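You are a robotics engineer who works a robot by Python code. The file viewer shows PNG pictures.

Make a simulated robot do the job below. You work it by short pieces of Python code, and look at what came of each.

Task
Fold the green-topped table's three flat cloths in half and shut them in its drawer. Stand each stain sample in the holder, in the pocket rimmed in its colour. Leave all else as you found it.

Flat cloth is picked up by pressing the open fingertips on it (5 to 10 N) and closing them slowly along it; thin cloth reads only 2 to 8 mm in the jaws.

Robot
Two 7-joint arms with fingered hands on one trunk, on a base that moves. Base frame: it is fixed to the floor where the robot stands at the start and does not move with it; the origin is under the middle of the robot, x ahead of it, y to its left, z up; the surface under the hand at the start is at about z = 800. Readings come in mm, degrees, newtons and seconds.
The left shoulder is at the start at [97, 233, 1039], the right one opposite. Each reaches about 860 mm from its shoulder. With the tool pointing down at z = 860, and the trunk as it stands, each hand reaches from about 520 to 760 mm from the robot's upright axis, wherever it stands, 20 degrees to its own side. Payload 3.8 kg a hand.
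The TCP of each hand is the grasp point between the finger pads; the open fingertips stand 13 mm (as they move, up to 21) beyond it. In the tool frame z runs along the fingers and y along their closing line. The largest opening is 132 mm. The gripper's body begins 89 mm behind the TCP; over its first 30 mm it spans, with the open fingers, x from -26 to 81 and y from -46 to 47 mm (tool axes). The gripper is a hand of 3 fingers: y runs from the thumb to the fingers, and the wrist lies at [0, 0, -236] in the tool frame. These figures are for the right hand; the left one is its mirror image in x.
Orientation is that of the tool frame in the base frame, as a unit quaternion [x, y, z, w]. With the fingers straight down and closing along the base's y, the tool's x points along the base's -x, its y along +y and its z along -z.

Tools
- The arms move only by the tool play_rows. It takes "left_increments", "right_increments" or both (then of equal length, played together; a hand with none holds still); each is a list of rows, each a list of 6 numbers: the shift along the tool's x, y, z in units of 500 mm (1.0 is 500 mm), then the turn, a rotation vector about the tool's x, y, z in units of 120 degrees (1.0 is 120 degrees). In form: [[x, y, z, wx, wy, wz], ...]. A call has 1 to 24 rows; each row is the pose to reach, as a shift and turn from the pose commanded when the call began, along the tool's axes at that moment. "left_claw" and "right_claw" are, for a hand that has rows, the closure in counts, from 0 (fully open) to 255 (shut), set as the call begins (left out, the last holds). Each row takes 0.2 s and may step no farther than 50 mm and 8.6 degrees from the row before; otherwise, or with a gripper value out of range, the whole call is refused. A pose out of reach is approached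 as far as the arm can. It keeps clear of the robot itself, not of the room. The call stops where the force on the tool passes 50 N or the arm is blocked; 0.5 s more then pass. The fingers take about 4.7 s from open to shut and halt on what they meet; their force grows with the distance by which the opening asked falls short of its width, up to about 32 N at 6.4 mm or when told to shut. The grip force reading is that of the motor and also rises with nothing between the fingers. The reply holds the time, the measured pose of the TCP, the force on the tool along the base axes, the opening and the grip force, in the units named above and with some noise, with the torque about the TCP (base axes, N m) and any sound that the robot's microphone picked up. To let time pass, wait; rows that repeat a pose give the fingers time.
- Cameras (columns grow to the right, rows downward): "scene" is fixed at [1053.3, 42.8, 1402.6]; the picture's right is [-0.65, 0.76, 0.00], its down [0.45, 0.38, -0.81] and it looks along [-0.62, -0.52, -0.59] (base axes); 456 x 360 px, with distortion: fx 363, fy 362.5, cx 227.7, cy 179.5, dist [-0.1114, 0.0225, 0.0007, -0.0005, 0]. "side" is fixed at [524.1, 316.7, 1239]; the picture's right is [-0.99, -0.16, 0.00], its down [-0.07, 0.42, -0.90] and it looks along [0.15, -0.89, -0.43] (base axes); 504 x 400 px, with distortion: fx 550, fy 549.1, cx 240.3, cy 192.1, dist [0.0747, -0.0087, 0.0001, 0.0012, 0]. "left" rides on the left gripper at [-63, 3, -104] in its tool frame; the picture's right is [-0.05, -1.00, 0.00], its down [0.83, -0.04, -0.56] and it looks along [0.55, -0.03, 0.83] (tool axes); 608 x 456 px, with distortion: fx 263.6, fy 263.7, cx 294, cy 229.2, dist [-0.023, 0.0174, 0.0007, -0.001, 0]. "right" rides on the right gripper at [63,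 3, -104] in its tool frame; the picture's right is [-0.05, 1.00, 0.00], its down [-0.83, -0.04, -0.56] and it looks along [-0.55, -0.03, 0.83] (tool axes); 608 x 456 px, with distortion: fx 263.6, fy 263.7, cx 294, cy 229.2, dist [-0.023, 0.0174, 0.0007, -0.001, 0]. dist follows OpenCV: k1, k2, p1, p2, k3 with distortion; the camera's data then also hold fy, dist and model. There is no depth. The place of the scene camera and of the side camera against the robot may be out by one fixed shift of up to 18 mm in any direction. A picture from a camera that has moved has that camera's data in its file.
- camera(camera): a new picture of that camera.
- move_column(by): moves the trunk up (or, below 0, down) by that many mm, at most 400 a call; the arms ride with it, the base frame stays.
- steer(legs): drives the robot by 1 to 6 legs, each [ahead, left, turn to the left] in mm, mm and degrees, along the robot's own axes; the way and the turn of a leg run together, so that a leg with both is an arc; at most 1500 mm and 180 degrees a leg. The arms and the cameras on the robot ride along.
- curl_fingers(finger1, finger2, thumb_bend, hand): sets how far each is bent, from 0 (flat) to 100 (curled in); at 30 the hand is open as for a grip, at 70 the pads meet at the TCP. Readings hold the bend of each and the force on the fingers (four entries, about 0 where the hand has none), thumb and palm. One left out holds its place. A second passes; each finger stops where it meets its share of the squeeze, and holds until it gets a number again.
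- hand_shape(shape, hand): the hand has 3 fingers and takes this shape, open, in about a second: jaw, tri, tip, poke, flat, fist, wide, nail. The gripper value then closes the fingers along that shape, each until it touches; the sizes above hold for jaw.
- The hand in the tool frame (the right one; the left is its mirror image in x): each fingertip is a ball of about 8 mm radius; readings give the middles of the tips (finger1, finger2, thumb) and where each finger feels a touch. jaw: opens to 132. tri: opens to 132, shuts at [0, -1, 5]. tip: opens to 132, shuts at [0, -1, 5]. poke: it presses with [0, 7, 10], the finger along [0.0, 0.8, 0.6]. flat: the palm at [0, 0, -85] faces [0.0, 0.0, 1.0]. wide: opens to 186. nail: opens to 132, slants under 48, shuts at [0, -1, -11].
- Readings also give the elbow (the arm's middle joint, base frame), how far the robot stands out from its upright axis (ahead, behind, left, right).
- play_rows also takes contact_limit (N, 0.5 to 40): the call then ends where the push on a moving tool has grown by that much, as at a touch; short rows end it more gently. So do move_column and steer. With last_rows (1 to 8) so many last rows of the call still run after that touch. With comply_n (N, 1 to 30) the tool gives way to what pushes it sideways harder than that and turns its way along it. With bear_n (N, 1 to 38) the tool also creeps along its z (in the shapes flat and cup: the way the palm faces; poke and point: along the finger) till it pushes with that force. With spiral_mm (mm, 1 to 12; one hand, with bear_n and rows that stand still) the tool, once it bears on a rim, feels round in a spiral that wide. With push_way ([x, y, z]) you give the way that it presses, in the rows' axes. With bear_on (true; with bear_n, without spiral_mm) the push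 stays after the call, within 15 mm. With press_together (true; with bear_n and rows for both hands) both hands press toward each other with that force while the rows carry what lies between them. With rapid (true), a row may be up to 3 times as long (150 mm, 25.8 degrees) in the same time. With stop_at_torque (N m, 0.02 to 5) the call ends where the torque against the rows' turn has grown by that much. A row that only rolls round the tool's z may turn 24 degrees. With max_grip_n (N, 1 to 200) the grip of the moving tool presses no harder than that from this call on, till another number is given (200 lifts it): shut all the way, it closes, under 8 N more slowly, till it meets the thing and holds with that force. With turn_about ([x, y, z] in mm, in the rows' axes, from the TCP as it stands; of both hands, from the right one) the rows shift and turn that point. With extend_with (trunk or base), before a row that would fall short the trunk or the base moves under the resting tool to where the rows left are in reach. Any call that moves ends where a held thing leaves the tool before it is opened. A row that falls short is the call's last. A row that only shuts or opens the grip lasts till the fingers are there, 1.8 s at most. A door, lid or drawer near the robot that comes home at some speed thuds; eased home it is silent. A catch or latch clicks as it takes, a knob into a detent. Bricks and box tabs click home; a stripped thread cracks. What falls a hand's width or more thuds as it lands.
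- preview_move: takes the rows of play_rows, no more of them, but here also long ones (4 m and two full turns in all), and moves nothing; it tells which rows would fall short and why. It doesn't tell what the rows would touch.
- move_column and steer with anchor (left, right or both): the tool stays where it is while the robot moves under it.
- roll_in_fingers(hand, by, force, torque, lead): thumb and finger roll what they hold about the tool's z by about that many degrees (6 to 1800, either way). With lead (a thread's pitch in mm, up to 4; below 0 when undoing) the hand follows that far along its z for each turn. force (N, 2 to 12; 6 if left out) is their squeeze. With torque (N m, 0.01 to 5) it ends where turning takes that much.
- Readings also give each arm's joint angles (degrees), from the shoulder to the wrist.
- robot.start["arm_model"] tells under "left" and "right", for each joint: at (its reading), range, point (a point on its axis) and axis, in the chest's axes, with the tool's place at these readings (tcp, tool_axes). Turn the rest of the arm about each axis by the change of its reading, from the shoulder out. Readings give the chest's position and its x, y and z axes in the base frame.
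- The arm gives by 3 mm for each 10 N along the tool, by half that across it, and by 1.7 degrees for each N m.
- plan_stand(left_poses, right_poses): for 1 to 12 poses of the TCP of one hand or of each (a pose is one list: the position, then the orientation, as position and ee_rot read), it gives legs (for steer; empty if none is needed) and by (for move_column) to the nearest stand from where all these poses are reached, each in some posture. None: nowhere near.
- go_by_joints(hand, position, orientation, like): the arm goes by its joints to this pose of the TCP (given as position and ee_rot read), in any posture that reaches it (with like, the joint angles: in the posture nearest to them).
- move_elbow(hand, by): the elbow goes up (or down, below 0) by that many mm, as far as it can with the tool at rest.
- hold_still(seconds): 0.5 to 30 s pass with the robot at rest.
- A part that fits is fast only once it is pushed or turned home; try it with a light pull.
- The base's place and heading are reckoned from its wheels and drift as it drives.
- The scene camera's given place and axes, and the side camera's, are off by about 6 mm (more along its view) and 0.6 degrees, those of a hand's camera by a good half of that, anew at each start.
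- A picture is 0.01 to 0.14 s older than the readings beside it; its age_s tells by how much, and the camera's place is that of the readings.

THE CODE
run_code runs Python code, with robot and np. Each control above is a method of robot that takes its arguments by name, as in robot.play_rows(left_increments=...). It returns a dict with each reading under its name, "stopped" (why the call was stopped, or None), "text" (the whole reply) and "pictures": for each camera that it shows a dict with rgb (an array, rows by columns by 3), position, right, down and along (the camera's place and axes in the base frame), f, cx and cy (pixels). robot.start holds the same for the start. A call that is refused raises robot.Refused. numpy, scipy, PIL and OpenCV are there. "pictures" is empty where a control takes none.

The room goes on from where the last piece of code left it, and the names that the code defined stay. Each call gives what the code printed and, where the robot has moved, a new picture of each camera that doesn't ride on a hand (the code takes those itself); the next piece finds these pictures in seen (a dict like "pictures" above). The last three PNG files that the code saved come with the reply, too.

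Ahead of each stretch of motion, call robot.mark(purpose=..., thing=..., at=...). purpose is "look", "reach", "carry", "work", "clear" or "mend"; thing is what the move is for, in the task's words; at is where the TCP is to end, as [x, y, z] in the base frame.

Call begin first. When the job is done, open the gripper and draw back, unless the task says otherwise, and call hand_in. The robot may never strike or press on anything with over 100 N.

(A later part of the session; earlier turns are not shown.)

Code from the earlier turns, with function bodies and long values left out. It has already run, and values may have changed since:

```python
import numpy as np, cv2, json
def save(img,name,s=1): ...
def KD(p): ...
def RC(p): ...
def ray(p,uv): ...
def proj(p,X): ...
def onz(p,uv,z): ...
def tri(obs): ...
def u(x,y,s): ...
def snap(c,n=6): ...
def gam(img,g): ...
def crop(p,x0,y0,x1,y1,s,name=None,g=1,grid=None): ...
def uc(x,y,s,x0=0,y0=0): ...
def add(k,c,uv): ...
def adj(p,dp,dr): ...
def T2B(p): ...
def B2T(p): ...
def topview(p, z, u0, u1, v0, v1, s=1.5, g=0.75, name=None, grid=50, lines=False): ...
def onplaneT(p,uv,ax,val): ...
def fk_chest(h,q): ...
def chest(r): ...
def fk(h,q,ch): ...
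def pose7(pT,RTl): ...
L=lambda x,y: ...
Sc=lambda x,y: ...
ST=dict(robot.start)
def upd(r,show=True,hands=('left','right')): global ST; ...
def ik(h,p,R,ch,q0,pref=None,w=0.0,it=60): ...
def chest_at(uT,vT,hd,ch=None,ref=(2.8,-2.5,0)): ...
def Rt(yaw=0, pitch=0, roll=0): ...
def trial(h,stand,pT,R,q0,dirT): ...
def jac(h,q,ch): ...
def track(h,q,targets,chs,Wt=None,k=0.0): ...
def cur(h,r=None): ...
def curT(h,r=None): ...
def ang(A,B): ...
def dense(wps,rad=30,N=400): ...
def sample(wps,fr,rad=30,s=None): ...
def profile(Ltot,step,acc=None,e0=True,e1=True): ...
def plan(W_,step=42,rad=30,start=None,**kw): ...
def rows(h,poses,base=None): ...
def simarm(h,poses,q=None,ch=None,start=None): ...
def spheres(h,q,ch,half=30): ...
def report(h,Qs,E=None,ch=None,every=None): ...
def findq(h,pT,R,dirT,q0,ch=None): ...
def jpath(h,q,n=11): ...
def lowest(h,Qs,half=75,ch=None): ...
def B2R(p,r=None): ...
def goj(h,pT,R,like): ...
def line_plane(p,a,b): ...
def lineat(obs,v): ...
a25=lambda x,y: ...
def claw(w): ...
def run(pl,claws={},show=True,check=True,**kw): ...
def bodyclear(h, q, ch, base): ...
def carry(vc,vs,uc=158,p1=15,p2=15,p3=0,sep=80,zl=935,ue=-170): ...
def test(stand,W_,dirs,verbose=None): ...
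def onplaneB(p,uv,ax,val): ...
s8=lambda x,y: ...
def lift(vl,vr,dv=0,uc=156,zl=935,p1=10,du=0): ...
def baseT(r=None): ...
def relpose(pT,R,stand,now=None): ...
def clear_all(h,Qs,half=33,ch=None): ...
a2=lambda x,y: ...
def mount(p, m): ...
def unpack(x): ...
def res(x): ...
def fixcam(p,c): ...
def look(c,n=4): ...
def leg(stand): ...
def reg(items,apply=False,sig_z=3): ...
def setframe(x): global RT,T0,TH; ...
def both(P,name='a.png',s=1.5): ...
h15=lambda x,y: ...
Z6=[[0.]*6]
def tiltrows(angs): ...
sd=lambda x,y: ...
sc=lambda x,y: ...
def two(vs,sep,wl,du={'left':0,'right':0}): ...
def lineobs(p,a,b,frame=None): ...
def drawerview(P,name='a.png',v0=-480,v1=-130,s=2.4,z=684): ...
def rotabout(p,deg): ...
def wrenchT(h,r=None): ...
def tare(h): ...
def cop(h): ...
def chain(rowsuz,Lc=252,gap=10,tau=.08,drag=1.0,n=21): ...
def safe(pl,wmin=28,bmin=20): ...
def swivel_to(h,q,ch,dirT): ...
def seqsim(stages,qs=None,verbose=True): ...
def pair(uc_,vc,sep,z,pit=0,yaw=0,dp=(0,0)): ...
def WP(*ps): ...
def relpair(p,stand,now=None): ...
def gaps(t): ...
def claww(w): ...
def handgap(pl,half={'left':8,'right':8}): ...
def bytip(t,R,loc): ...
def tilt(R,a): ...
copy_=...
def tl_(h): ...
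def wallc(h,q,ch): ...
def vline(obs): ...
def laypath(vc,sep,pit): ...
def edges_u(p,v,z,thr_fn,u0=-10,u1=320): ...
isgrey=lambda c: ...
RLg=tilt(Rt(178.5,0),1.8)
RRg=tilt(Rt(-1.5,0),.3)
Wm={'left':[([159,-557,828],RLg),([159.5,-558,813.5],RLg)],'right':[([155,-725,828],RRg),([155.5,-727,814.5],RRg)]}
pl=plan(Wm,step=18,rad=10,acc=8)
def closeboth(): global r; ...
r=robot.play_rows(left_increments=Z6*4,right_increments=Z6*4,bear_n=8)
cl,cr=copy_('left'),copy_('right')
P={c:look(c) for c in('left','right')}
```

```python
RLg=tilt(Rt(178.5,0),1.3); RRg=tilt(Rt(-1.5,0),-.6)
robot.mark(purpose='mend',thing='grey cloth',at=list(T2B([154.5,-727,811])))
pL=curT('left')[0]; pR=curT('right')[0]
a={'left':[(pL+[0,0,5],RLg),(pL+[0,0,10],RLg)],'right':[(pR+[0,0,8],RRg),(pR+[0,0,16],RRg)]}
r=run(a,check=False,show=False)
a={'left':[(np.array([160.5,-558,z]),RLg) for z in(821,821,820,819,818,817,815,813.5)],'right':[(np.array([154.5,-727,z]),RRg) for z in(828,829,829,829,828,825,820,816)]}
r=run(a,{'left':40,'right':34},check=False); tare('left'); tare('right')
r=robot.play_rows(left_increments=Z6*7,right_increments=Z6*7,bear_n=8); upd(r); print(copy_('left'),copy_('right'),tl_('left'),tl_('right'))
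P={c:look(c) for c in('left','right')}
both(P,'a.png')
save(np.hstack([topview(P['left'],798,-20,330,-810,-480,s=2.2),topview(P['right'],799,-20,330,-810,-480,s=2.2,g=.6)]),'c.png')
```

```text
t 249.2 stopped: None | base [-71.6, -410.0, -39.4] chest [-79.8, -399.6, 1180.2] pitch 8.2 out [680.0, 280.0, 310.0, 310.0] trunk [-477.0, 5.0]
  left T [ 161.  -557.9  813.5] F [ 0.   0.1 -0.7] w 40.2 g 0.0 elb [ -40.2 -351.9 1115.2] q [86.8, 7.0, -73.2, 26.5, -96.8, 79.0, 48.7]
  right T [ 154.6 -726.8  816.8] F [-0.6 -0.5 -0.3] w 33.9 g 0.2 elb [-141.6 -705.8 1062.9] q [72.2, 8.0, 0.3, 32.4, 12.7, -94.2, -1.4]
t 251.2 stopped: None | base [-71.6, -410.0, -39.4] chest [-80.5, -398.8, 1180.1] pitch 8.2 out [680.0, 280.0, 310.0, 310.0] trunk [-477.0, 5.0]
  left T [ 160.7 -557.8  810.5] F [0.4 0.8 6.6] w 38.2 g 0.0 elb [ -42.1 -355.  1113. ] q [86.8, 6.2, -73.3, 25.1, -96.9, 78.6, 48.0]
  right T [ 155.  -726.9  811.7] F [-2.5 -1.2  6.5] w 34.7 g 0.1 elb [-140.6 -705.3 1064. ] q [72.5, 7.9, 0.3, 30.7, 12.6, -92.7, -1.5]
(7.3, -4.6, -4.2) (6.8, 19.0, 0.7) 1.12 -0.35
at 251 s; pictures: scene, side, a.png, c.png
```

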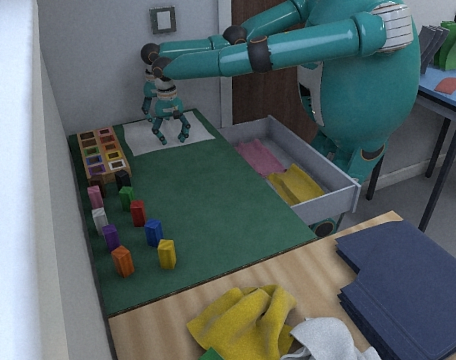

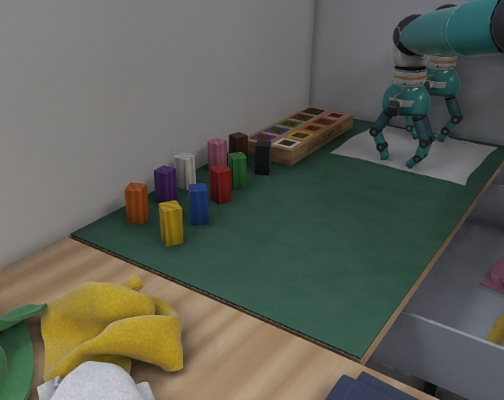

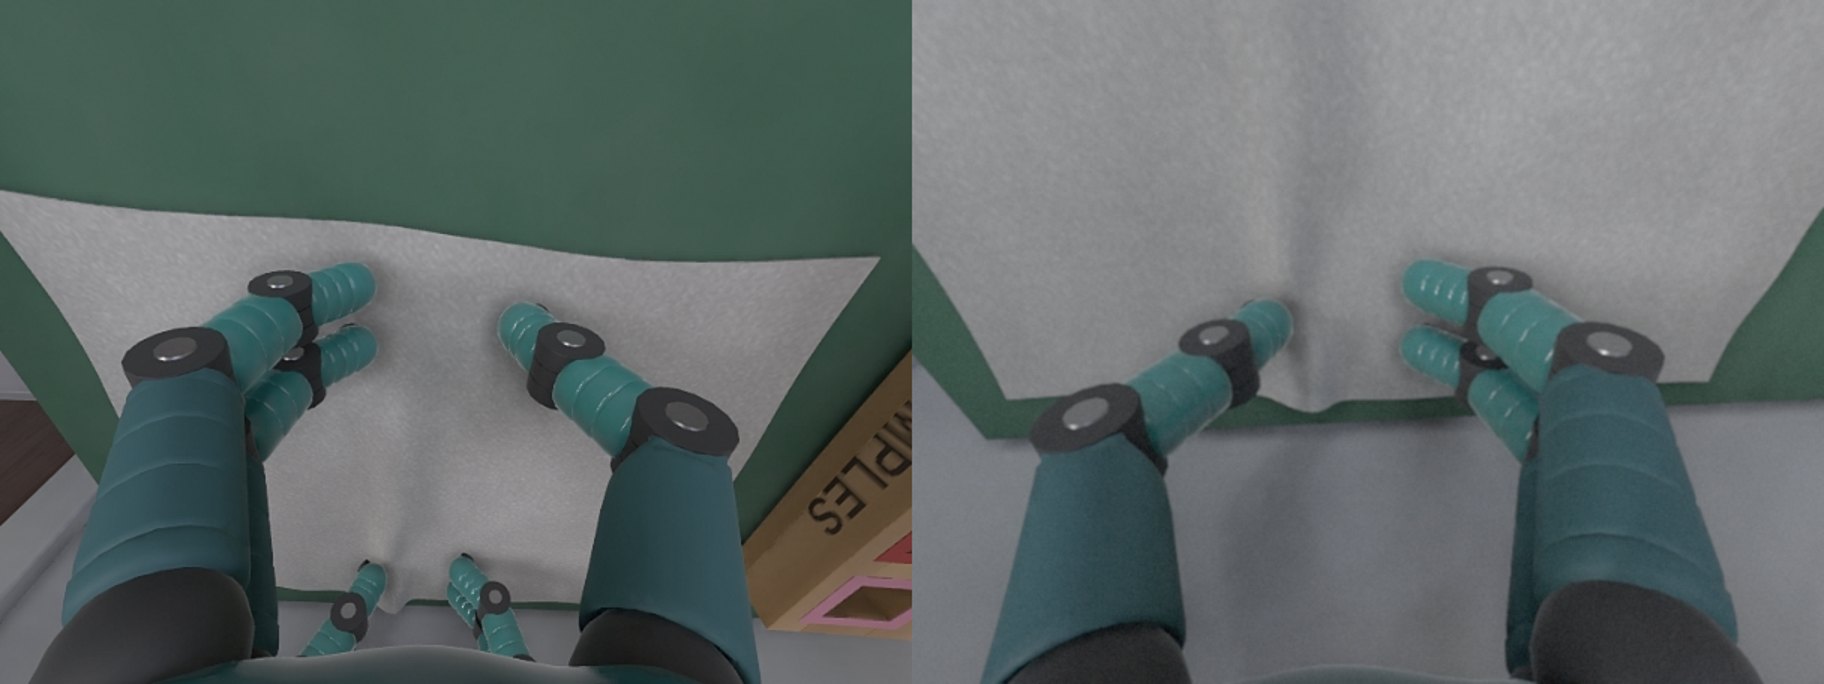

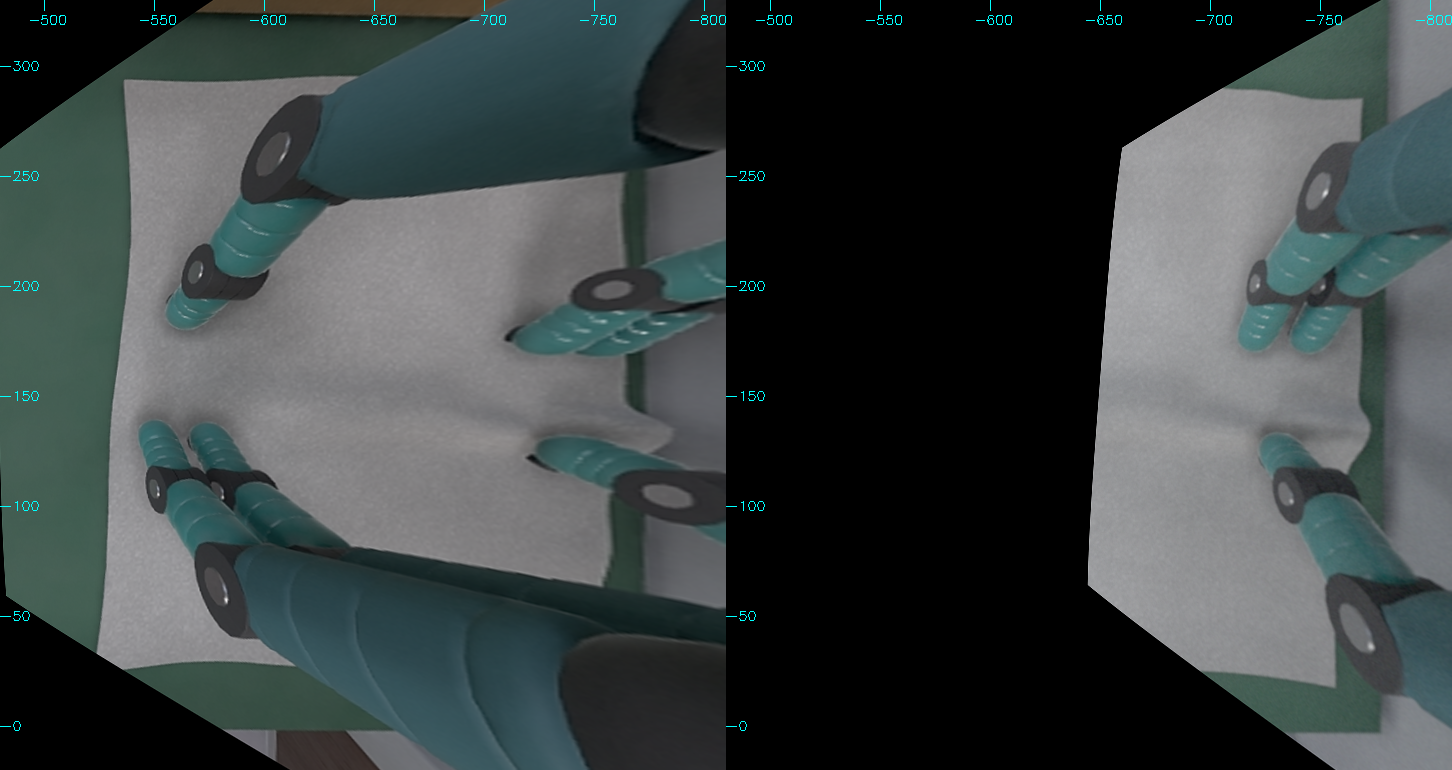

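```python
r=robot.play_rows(left_increments=Z6*4,right_increments=tiltrows([.5,.9,.9,.9]),bear_n=8); upd(r); cl,cr=copy_('left'),copy_('right'); print(cl,cr,tl_('left'),tl_('right'))
P={c:look(c) for c in('left','right')}
save(np.hstack([crop(P['right'],180,130,420,310,4,g=.9),crop(P['left'],180,270,420,450,4,g=.9)]),'a.png')
```

```text
t 252.4 stopped: None | base [-71.6, -410.0, -39.4] chest [-81.1, -398.5, 1180.3] pitch 8.1 out [680.0, 280.0, 310.0, 310.0] trunk [-477.0, 5.0]
  left T [ 161.2 -557.9  810.4] F [-0.3  1.5 10.3] w 39.0 g 0.0 elb [ -42.9 -355.4 1113. ] q [86.8, 6.0, -73.4, 24.7, -97.0, 78.3, 47.9]
  right T [ 154.3 -727.   812.5] F [-1.7 -1.6  8.8] w 32.8 g 0.0 elb [-144.1 -707.  1057.2] q [71.0, 7.9, 0.3, 33.6, 12.6, -93.5, -1.4]
(11.0, -6.7, -0.4) (9.1, 2.5, -2.9) 0.83 0.38
at 252 s; pictures: scene, side, a.png
```

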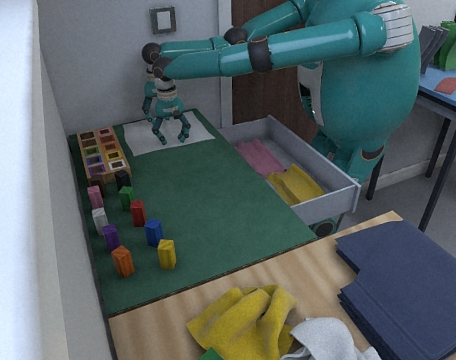

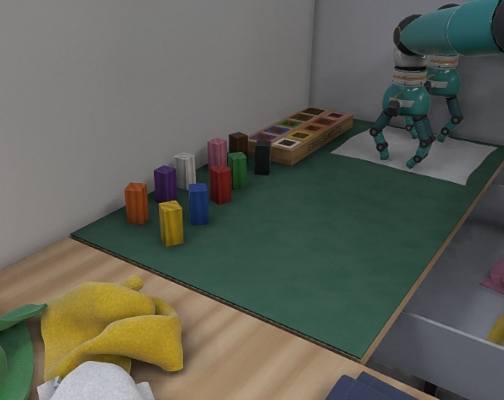

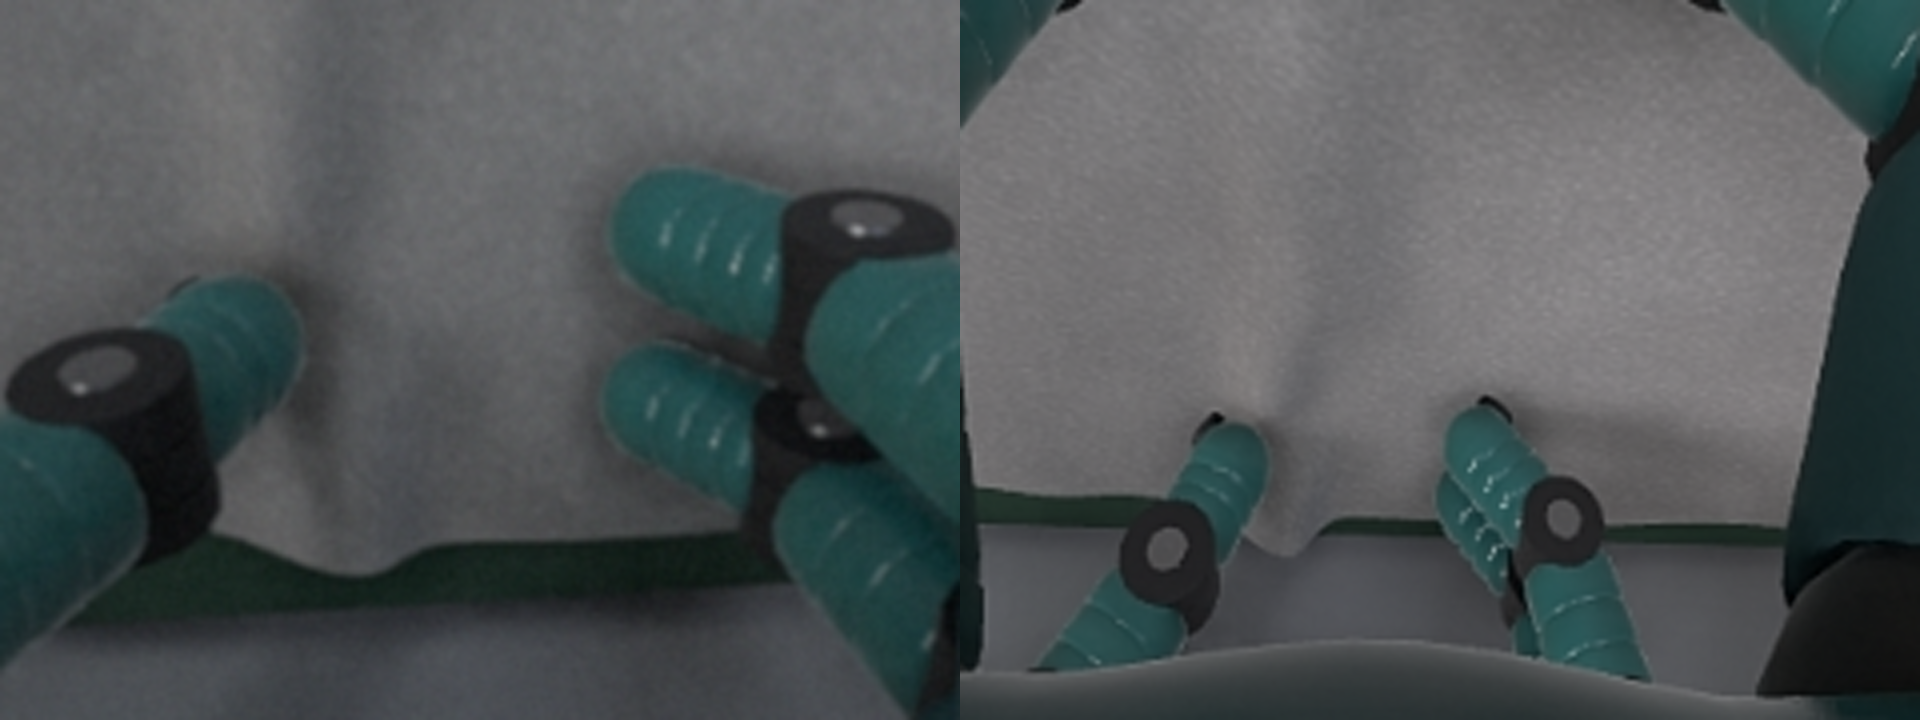

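```python
robot.mark(purpose='work',thing='grey cloth',at=list(T2B([154.5,-727,811])))
r=robot.play_rows(left_increments=Z6*11,right_increments=Z6*11,left_claw=255,right_claw=255,bear_n=8,max_grip_n=16); upd(r); print(gaps(r['left_fingertips']),gaps(r['right_fingertips']),r['left_fingertips'],r['right_fingertips'])
P={c:look(c) for c in('left','right','side')}
both(P,'a.png')
crop(P['side'],320,100,504,200,7,'b.png',g=.9)
save(np.hstack([topview(P['left'],798,-20,330,-810,-480,s=2.2),topview(P['right'],799,-20,330,-810,-480,s=2.2,g=.6)]),'c.png')
```

```text
t 255.2 stopped: None | base [-71.6, -410.0, -39.4] chest [-81.2, -398.5, 1180.4] pitch 8.1 out [670.0, 280.0, 310.0, 310.0] trunk [-477.0, 5.0]
  left T [ 160.2 -558.1  807.8] F [-1.3  0.8 10.7] w 8.6 g 16.2 elb [ -47.2 -360.6 1113.1] q [86.8, 4.9, -73.4, 22.5, -96.8, 78.2, 46.8]
  right T [ 154.8 -726.7  809.5] F [-0.8 -1.   8.2] w 9.0 g 16.1 elb [-144.1 -707.  1057.2] q [71.0, 7.8, 0.3, 33.0, 12.7, -92.7, -1.5]
[16.7, 21.1] [14.2, 20.0] [[-12.1, 2.2, 3.2], [12.2, 7.0, 2.8], [-0.6, -9.7, 1.0]] [[11.5, -2.3, 2.6], [-11.7, 5.6, 1.1], [0.1, -10.5, 0.8]]
at 255 s; pictures: scene, side, a.png, b.png, c.png
```

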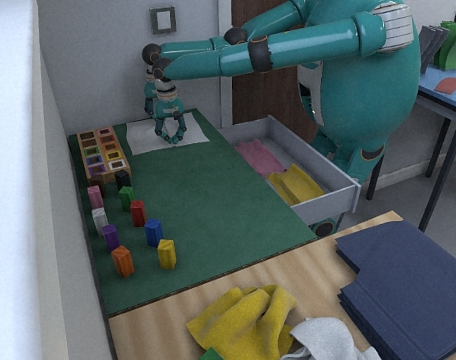

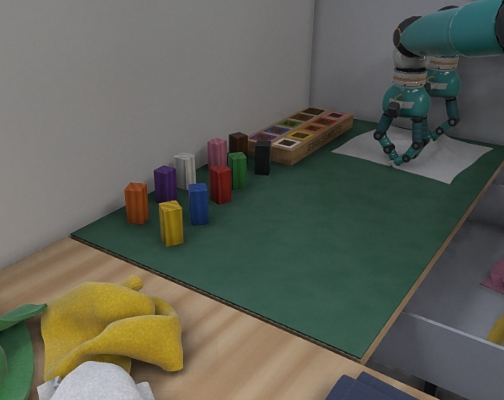

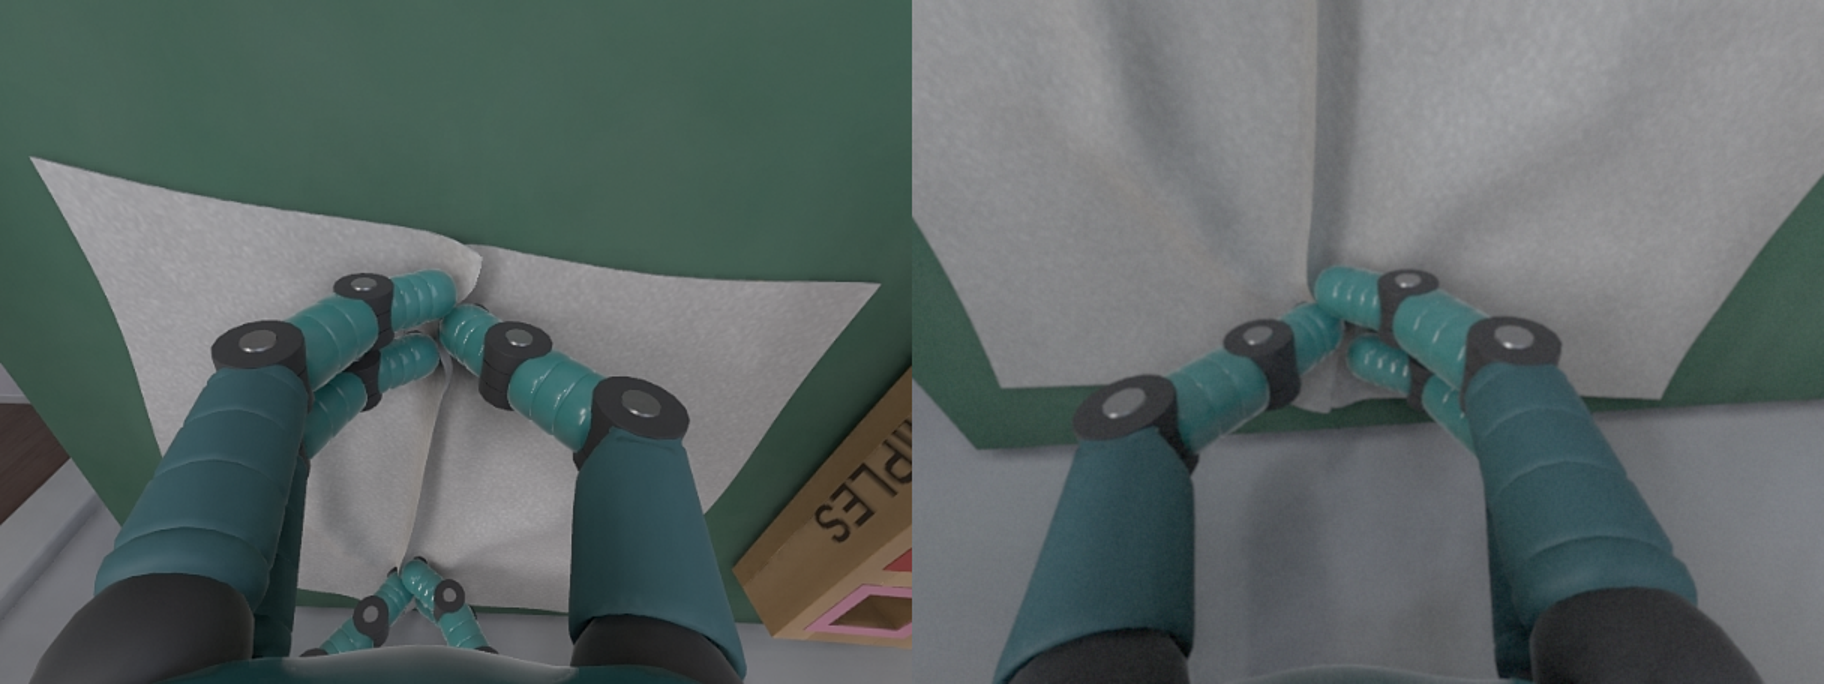

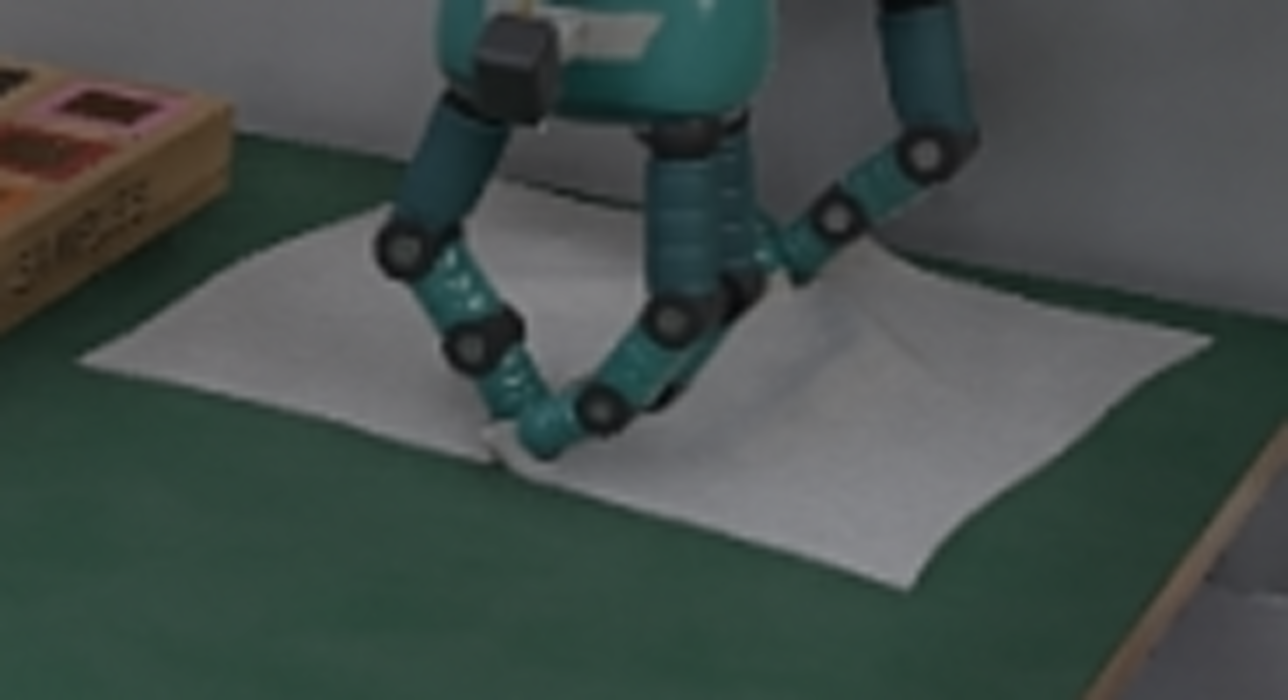

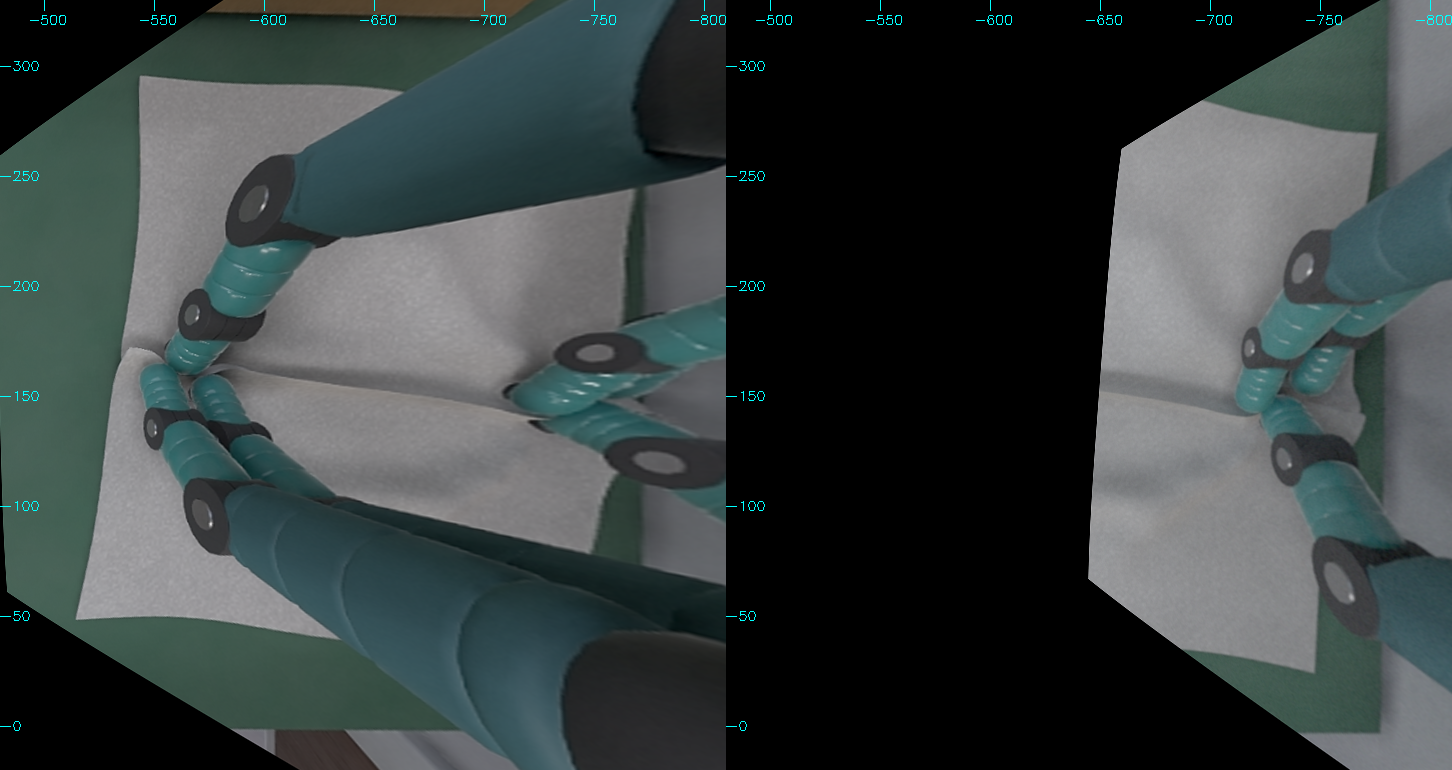

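```python
L3=(-572,-65,-20); vc=-285; now=baseT()
hang=pair(-55,vc,82.5,955,pit=30); rel3=relpair(hang,L3); print({h:rel3[h][0].round() for h in rel3})
Wm=WP({'left':(np.array([159,-556,835.]),Rt(177,0)),'right':(np.array([156,-721.5,836.]),Rt(-2.5,2))},pair(153,-626,82.5,880,pit=13,yaw=1),rel3)
pl=plan(Wm,step=19,rad=20,acc=7); print(len(pl['left']),[round(float(np.linalg.norm(a[0]-b[0])),1) for a,b in zip(pl['left'],pl['right'])],handgap(pl))
if safe(pl,wmin=8):
    robot.mark(purpose='work',thing='grey cloth',at=list(T2B(rel3['right'][0])))
    r=run(pl,check=False); print(gaps(r['left_fingertips']),gaps(r['right_fingertips']))
P={c:look(c) for c in('left','right','side','scene')}
both(P,'a.png')
crop(P['side'],300,20,504,220,5,'b.png',g=.9)
crop(P['scene'],100,20,260,170,6,'c.png',g=.8)
```

```text
{'left': array([ 123., -513.,  955.]), 'right': array([ 139., -677.,  955.])}
13 [168.1, 166.8, 165.7, 165.3, 165.2, 165.1, 165.0, 164.9, 164.9, 164.9, 164.9, 165.0, 165.0] (52, 'hand', 'cam', 7)
left n 13 walls {'right': (192, 'hand', 0), 'back': (260, 'fing', 0)} min joint margin [76. 30. 67. 24. 45. 26. 69.] err 0.0 max dq 10 end q [  94.   34.  -80.   96. -119.   89.  103.] elbow [   6. -227. 1198.]
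   body 187
right n 13 walls {'right': (6, 'upper', 6), 'back': (266, 'fing', 0)} min joint margin [100.  29. 146.  33. 151.   9. 171.] err 0.0 max dq 7 end q [  53.    6.   -1.   94.   13. -106.    1.] elbow [-207. -708.  967.]
   body 149
NOT SAFE
at 255 s; pictures: scene, side, a.png, b.png, c.png
```

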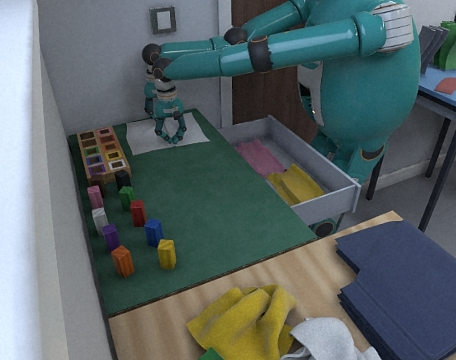

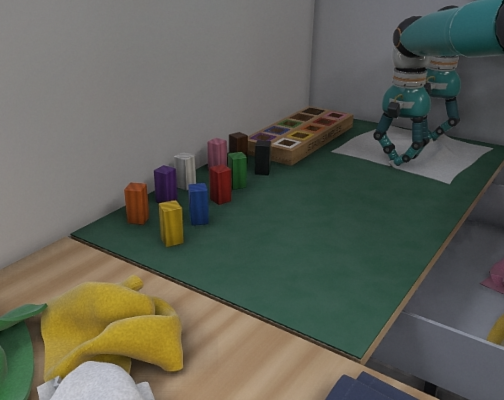

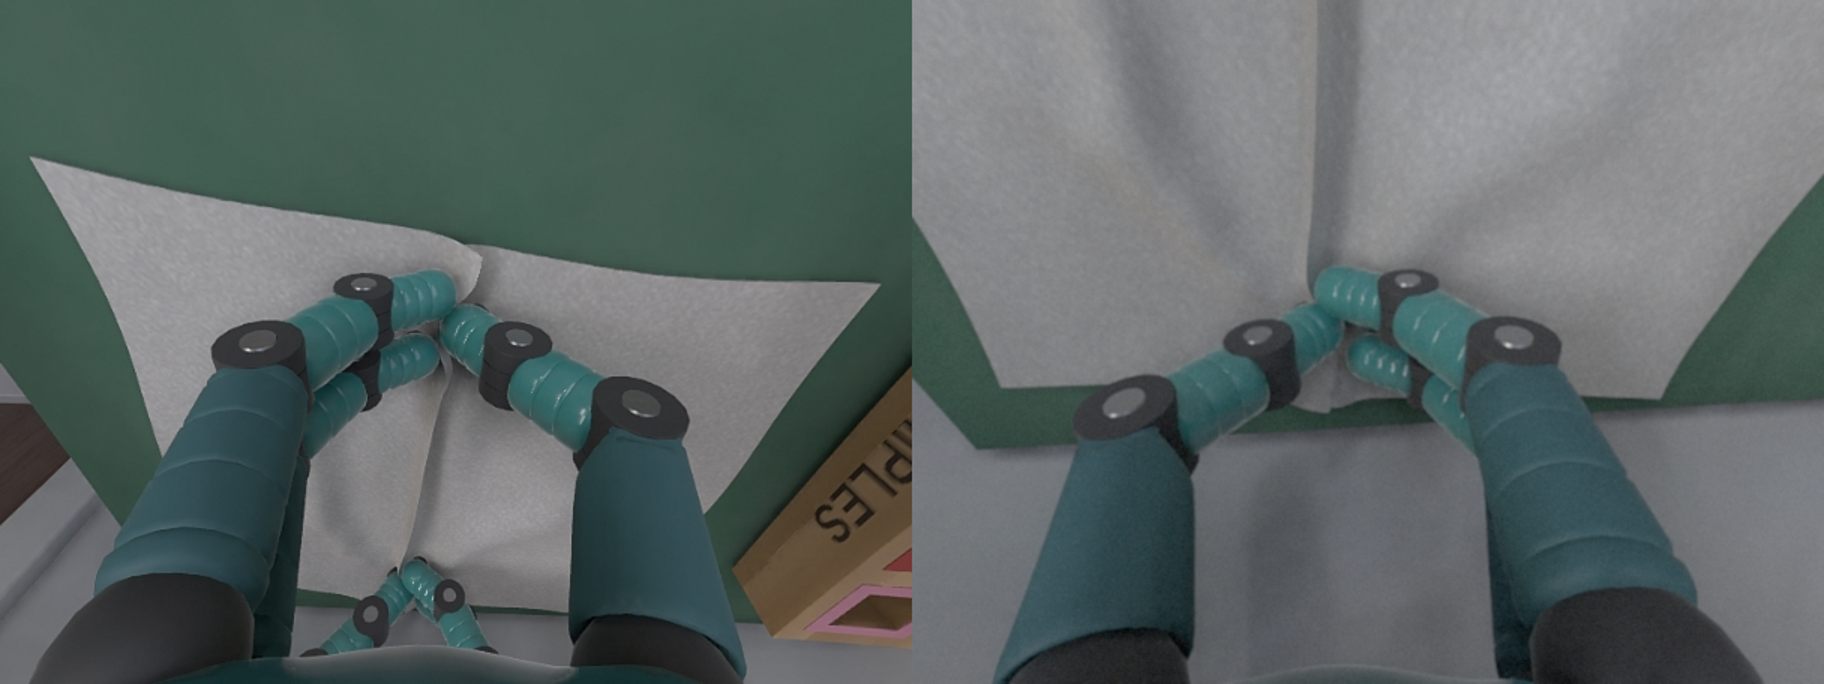

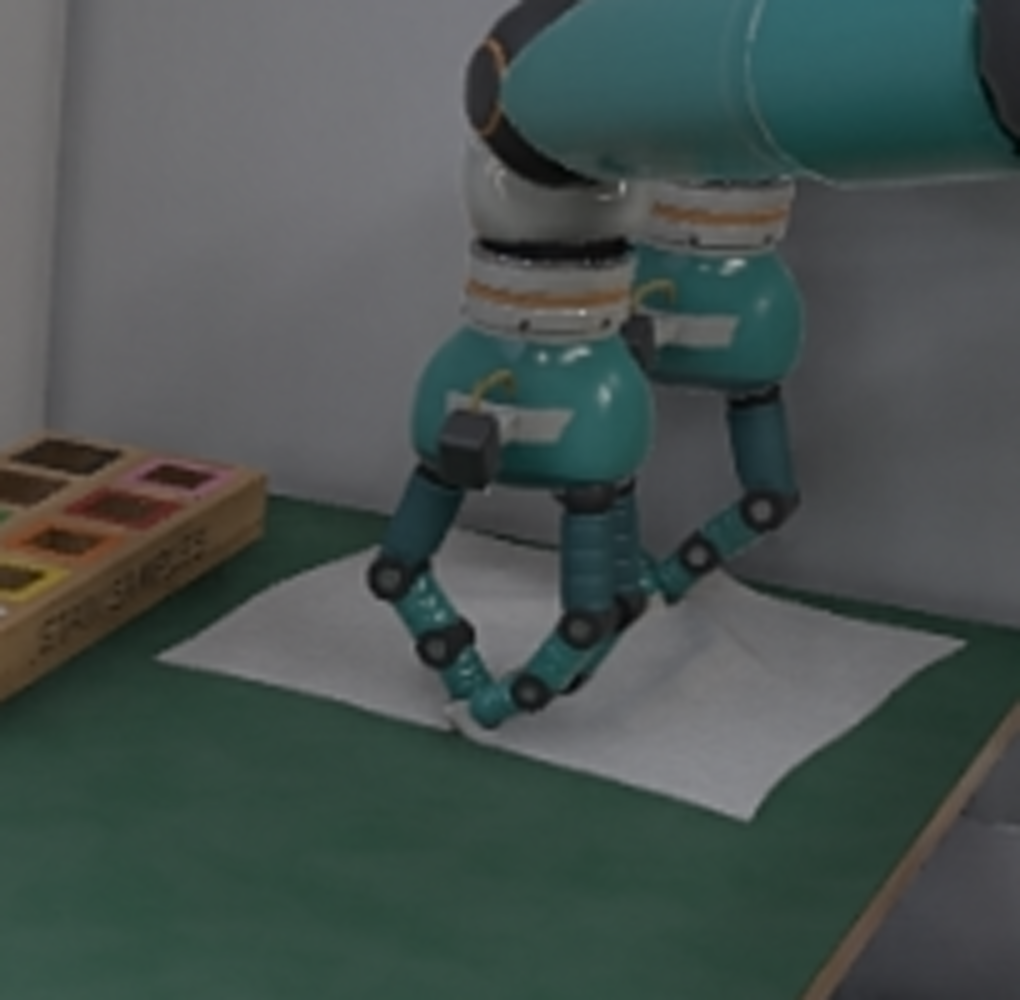

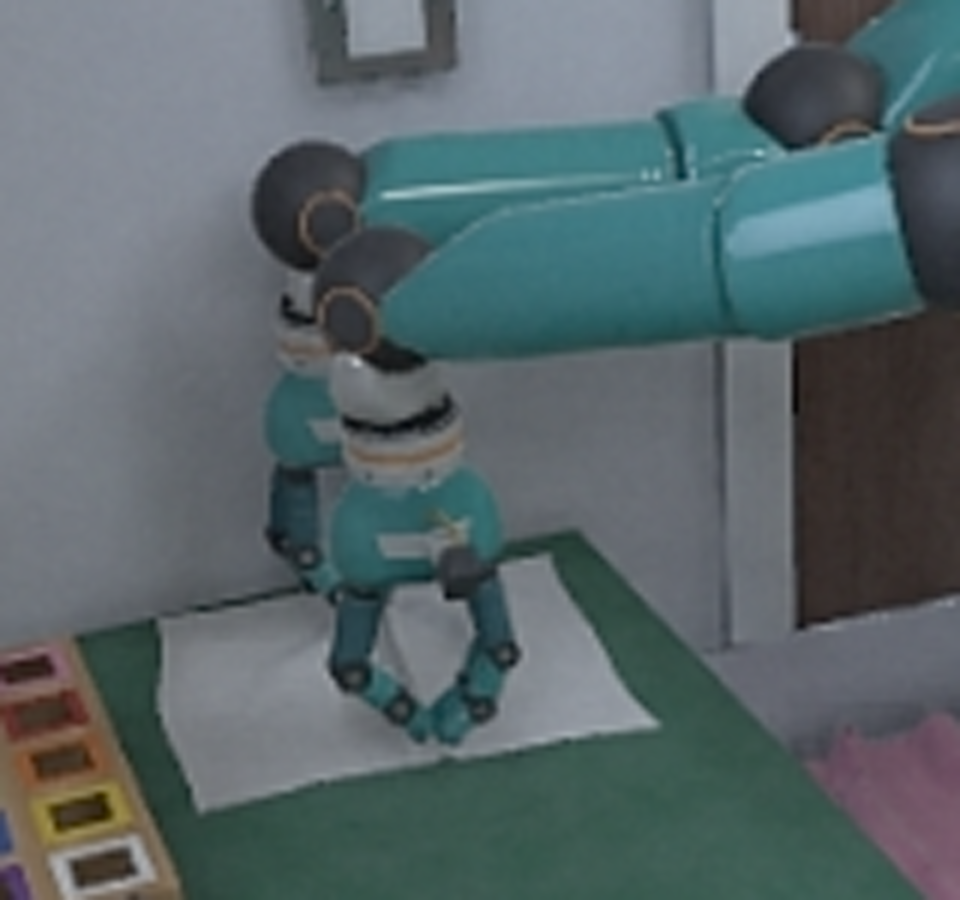

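```python
L3=(-570,-100,-18)
rel3=relpair(hang,L3); print({h:rel3[h][0].round() for h in rel3})
Wm=WP({'left':(np.array([159,-550,835.]),Rt(177,0)),'right':(np.array([156,-715.5,836.]),Rt(-2.5,1))},pair(150,-606,82.5,880,pit=12,yaw=0),rel3)
pl=plan(Wm,step=19,rad=20,acc=7); print(len(pl['left']),[round(float(np.linalg.norm(a[0]-b[0])),1) for a,b in zip(pl['left'],pl['right'])],handgap(pl))
Qs,E=simarm('right',pl['right']); print([round(B2T(fk('right',q,chest(ST))[2][3])[1]) for q in Qs])
q_={h:simarm(h,pl[h])[0][-1] for h in pl}; seqsim([('lay',L3,laypath(vc,82.5,30),{})],qs=q_)
if safe(pl,wmin=9):
    robot.mark(purpose='work',thing='grey cloth',at=list(T2B(rel3['right'][0])))
    r=run(pl,check=False); print(gaps(r['left_fingertips']),gaps(r['right_fingertips']))
P={c:look(c) for c in('left','right','side','scene')}
both(P,'a.png')
crop(P['side'],300,20,504,220,5,'b.png',g=.9)
crop(P['scene'],100,20,260,170,6,'c.png',g=.8)
```

```text
{'left': array([ 116., -496.,  955.]), 'right': array([ 126., -661.,  955.])}
13 [168.1, 166.8, 165.7, 165.3, 165.2, 165.1, 165.0, 164.9, 164.9, 164.9, 165.0, 165.0, 165.0] (52, 'hand', 'cam', 3)
[-706, -705, -704, -704, -703, -702, -701, -701, -701, -700, -699, -698, -698]
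-- lay (-570, -100, -18) from {'left': [-56.0, -206.0, 953.0], 'right': [-56.0, -371.0, 953.0]}
  body 173 left n 15 walls {'right': (545, 'hand', 0), 'back': (472, 'fing', 5)} min joint margin [78. 49. 62. 43. 44. 27. 69.] err 0.0 max dq 5 end q [  70.   26.  -85.   84. -114.   71.   94.] elbow [-181.   79. 1047.]
  body 113 right n 15 walls {'right': (331, 'upper', 0), 'back': (472, 'fing', 5)} min joint margin [101.  25. 137.  47. 154.   8. 168.] err 0.0 max dq 7 end q [  35.    3.  -10.   80.    8. -102.    2.] elbow [-469. -376.  899.]
left n 13 walls {'right': (193, 'hand', 0), 'back': (260, 'fing', 0)} min joint margin [77. 30. 68. 25. 44. 26. 69.] err 0.0 max dq 11 end q [  93.   37.  -79.  101. -120.   89.  103.] elbow [   7. -206. 1197.]
   body 188
right n 13 walls {'right': (12, 'upper', 0), 'back': (266, 'fing', 1)} min joint margin [ 99.  27. 144.  32. 151.   7. 167.] err 0.0 max dq 8 end q [  51.    4.   -3.   98.   10. -108.    5.] elbow [-212. -698.  959.]
   body 135
safe
t 258.2 stopped: None | base [-71.6, -410.0, -39.4] chest [-79.6, -399.7, 1180.3] pitch 8.2 out [610.0, 280.0, 370.0, 310.0] trunk [-477.0, 5.0]
  left T [ 116.9 -495.3  949.4] F [-0.4 -0.1 -1. ] w 0.0 g 16.2 elb [   9.  -204.9 1193.9] q [92.6, 37.7, -79.4, 101.5, -120.0, 88.8, 103.3]
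  right T [ 126.  -661.1  950.7] F [-0.5  0.2 -0.6] w 3.5 g 15.9 elb [-210.7 -699.   958.1] q [51.0, 4.1, -3.6, 98.0, 10.4, -108.0, 4.5]
[12.3, 18.3] [14.7, 18.4]
at 260 s; pictures: scene, side, a.png, b.png, c.png
```

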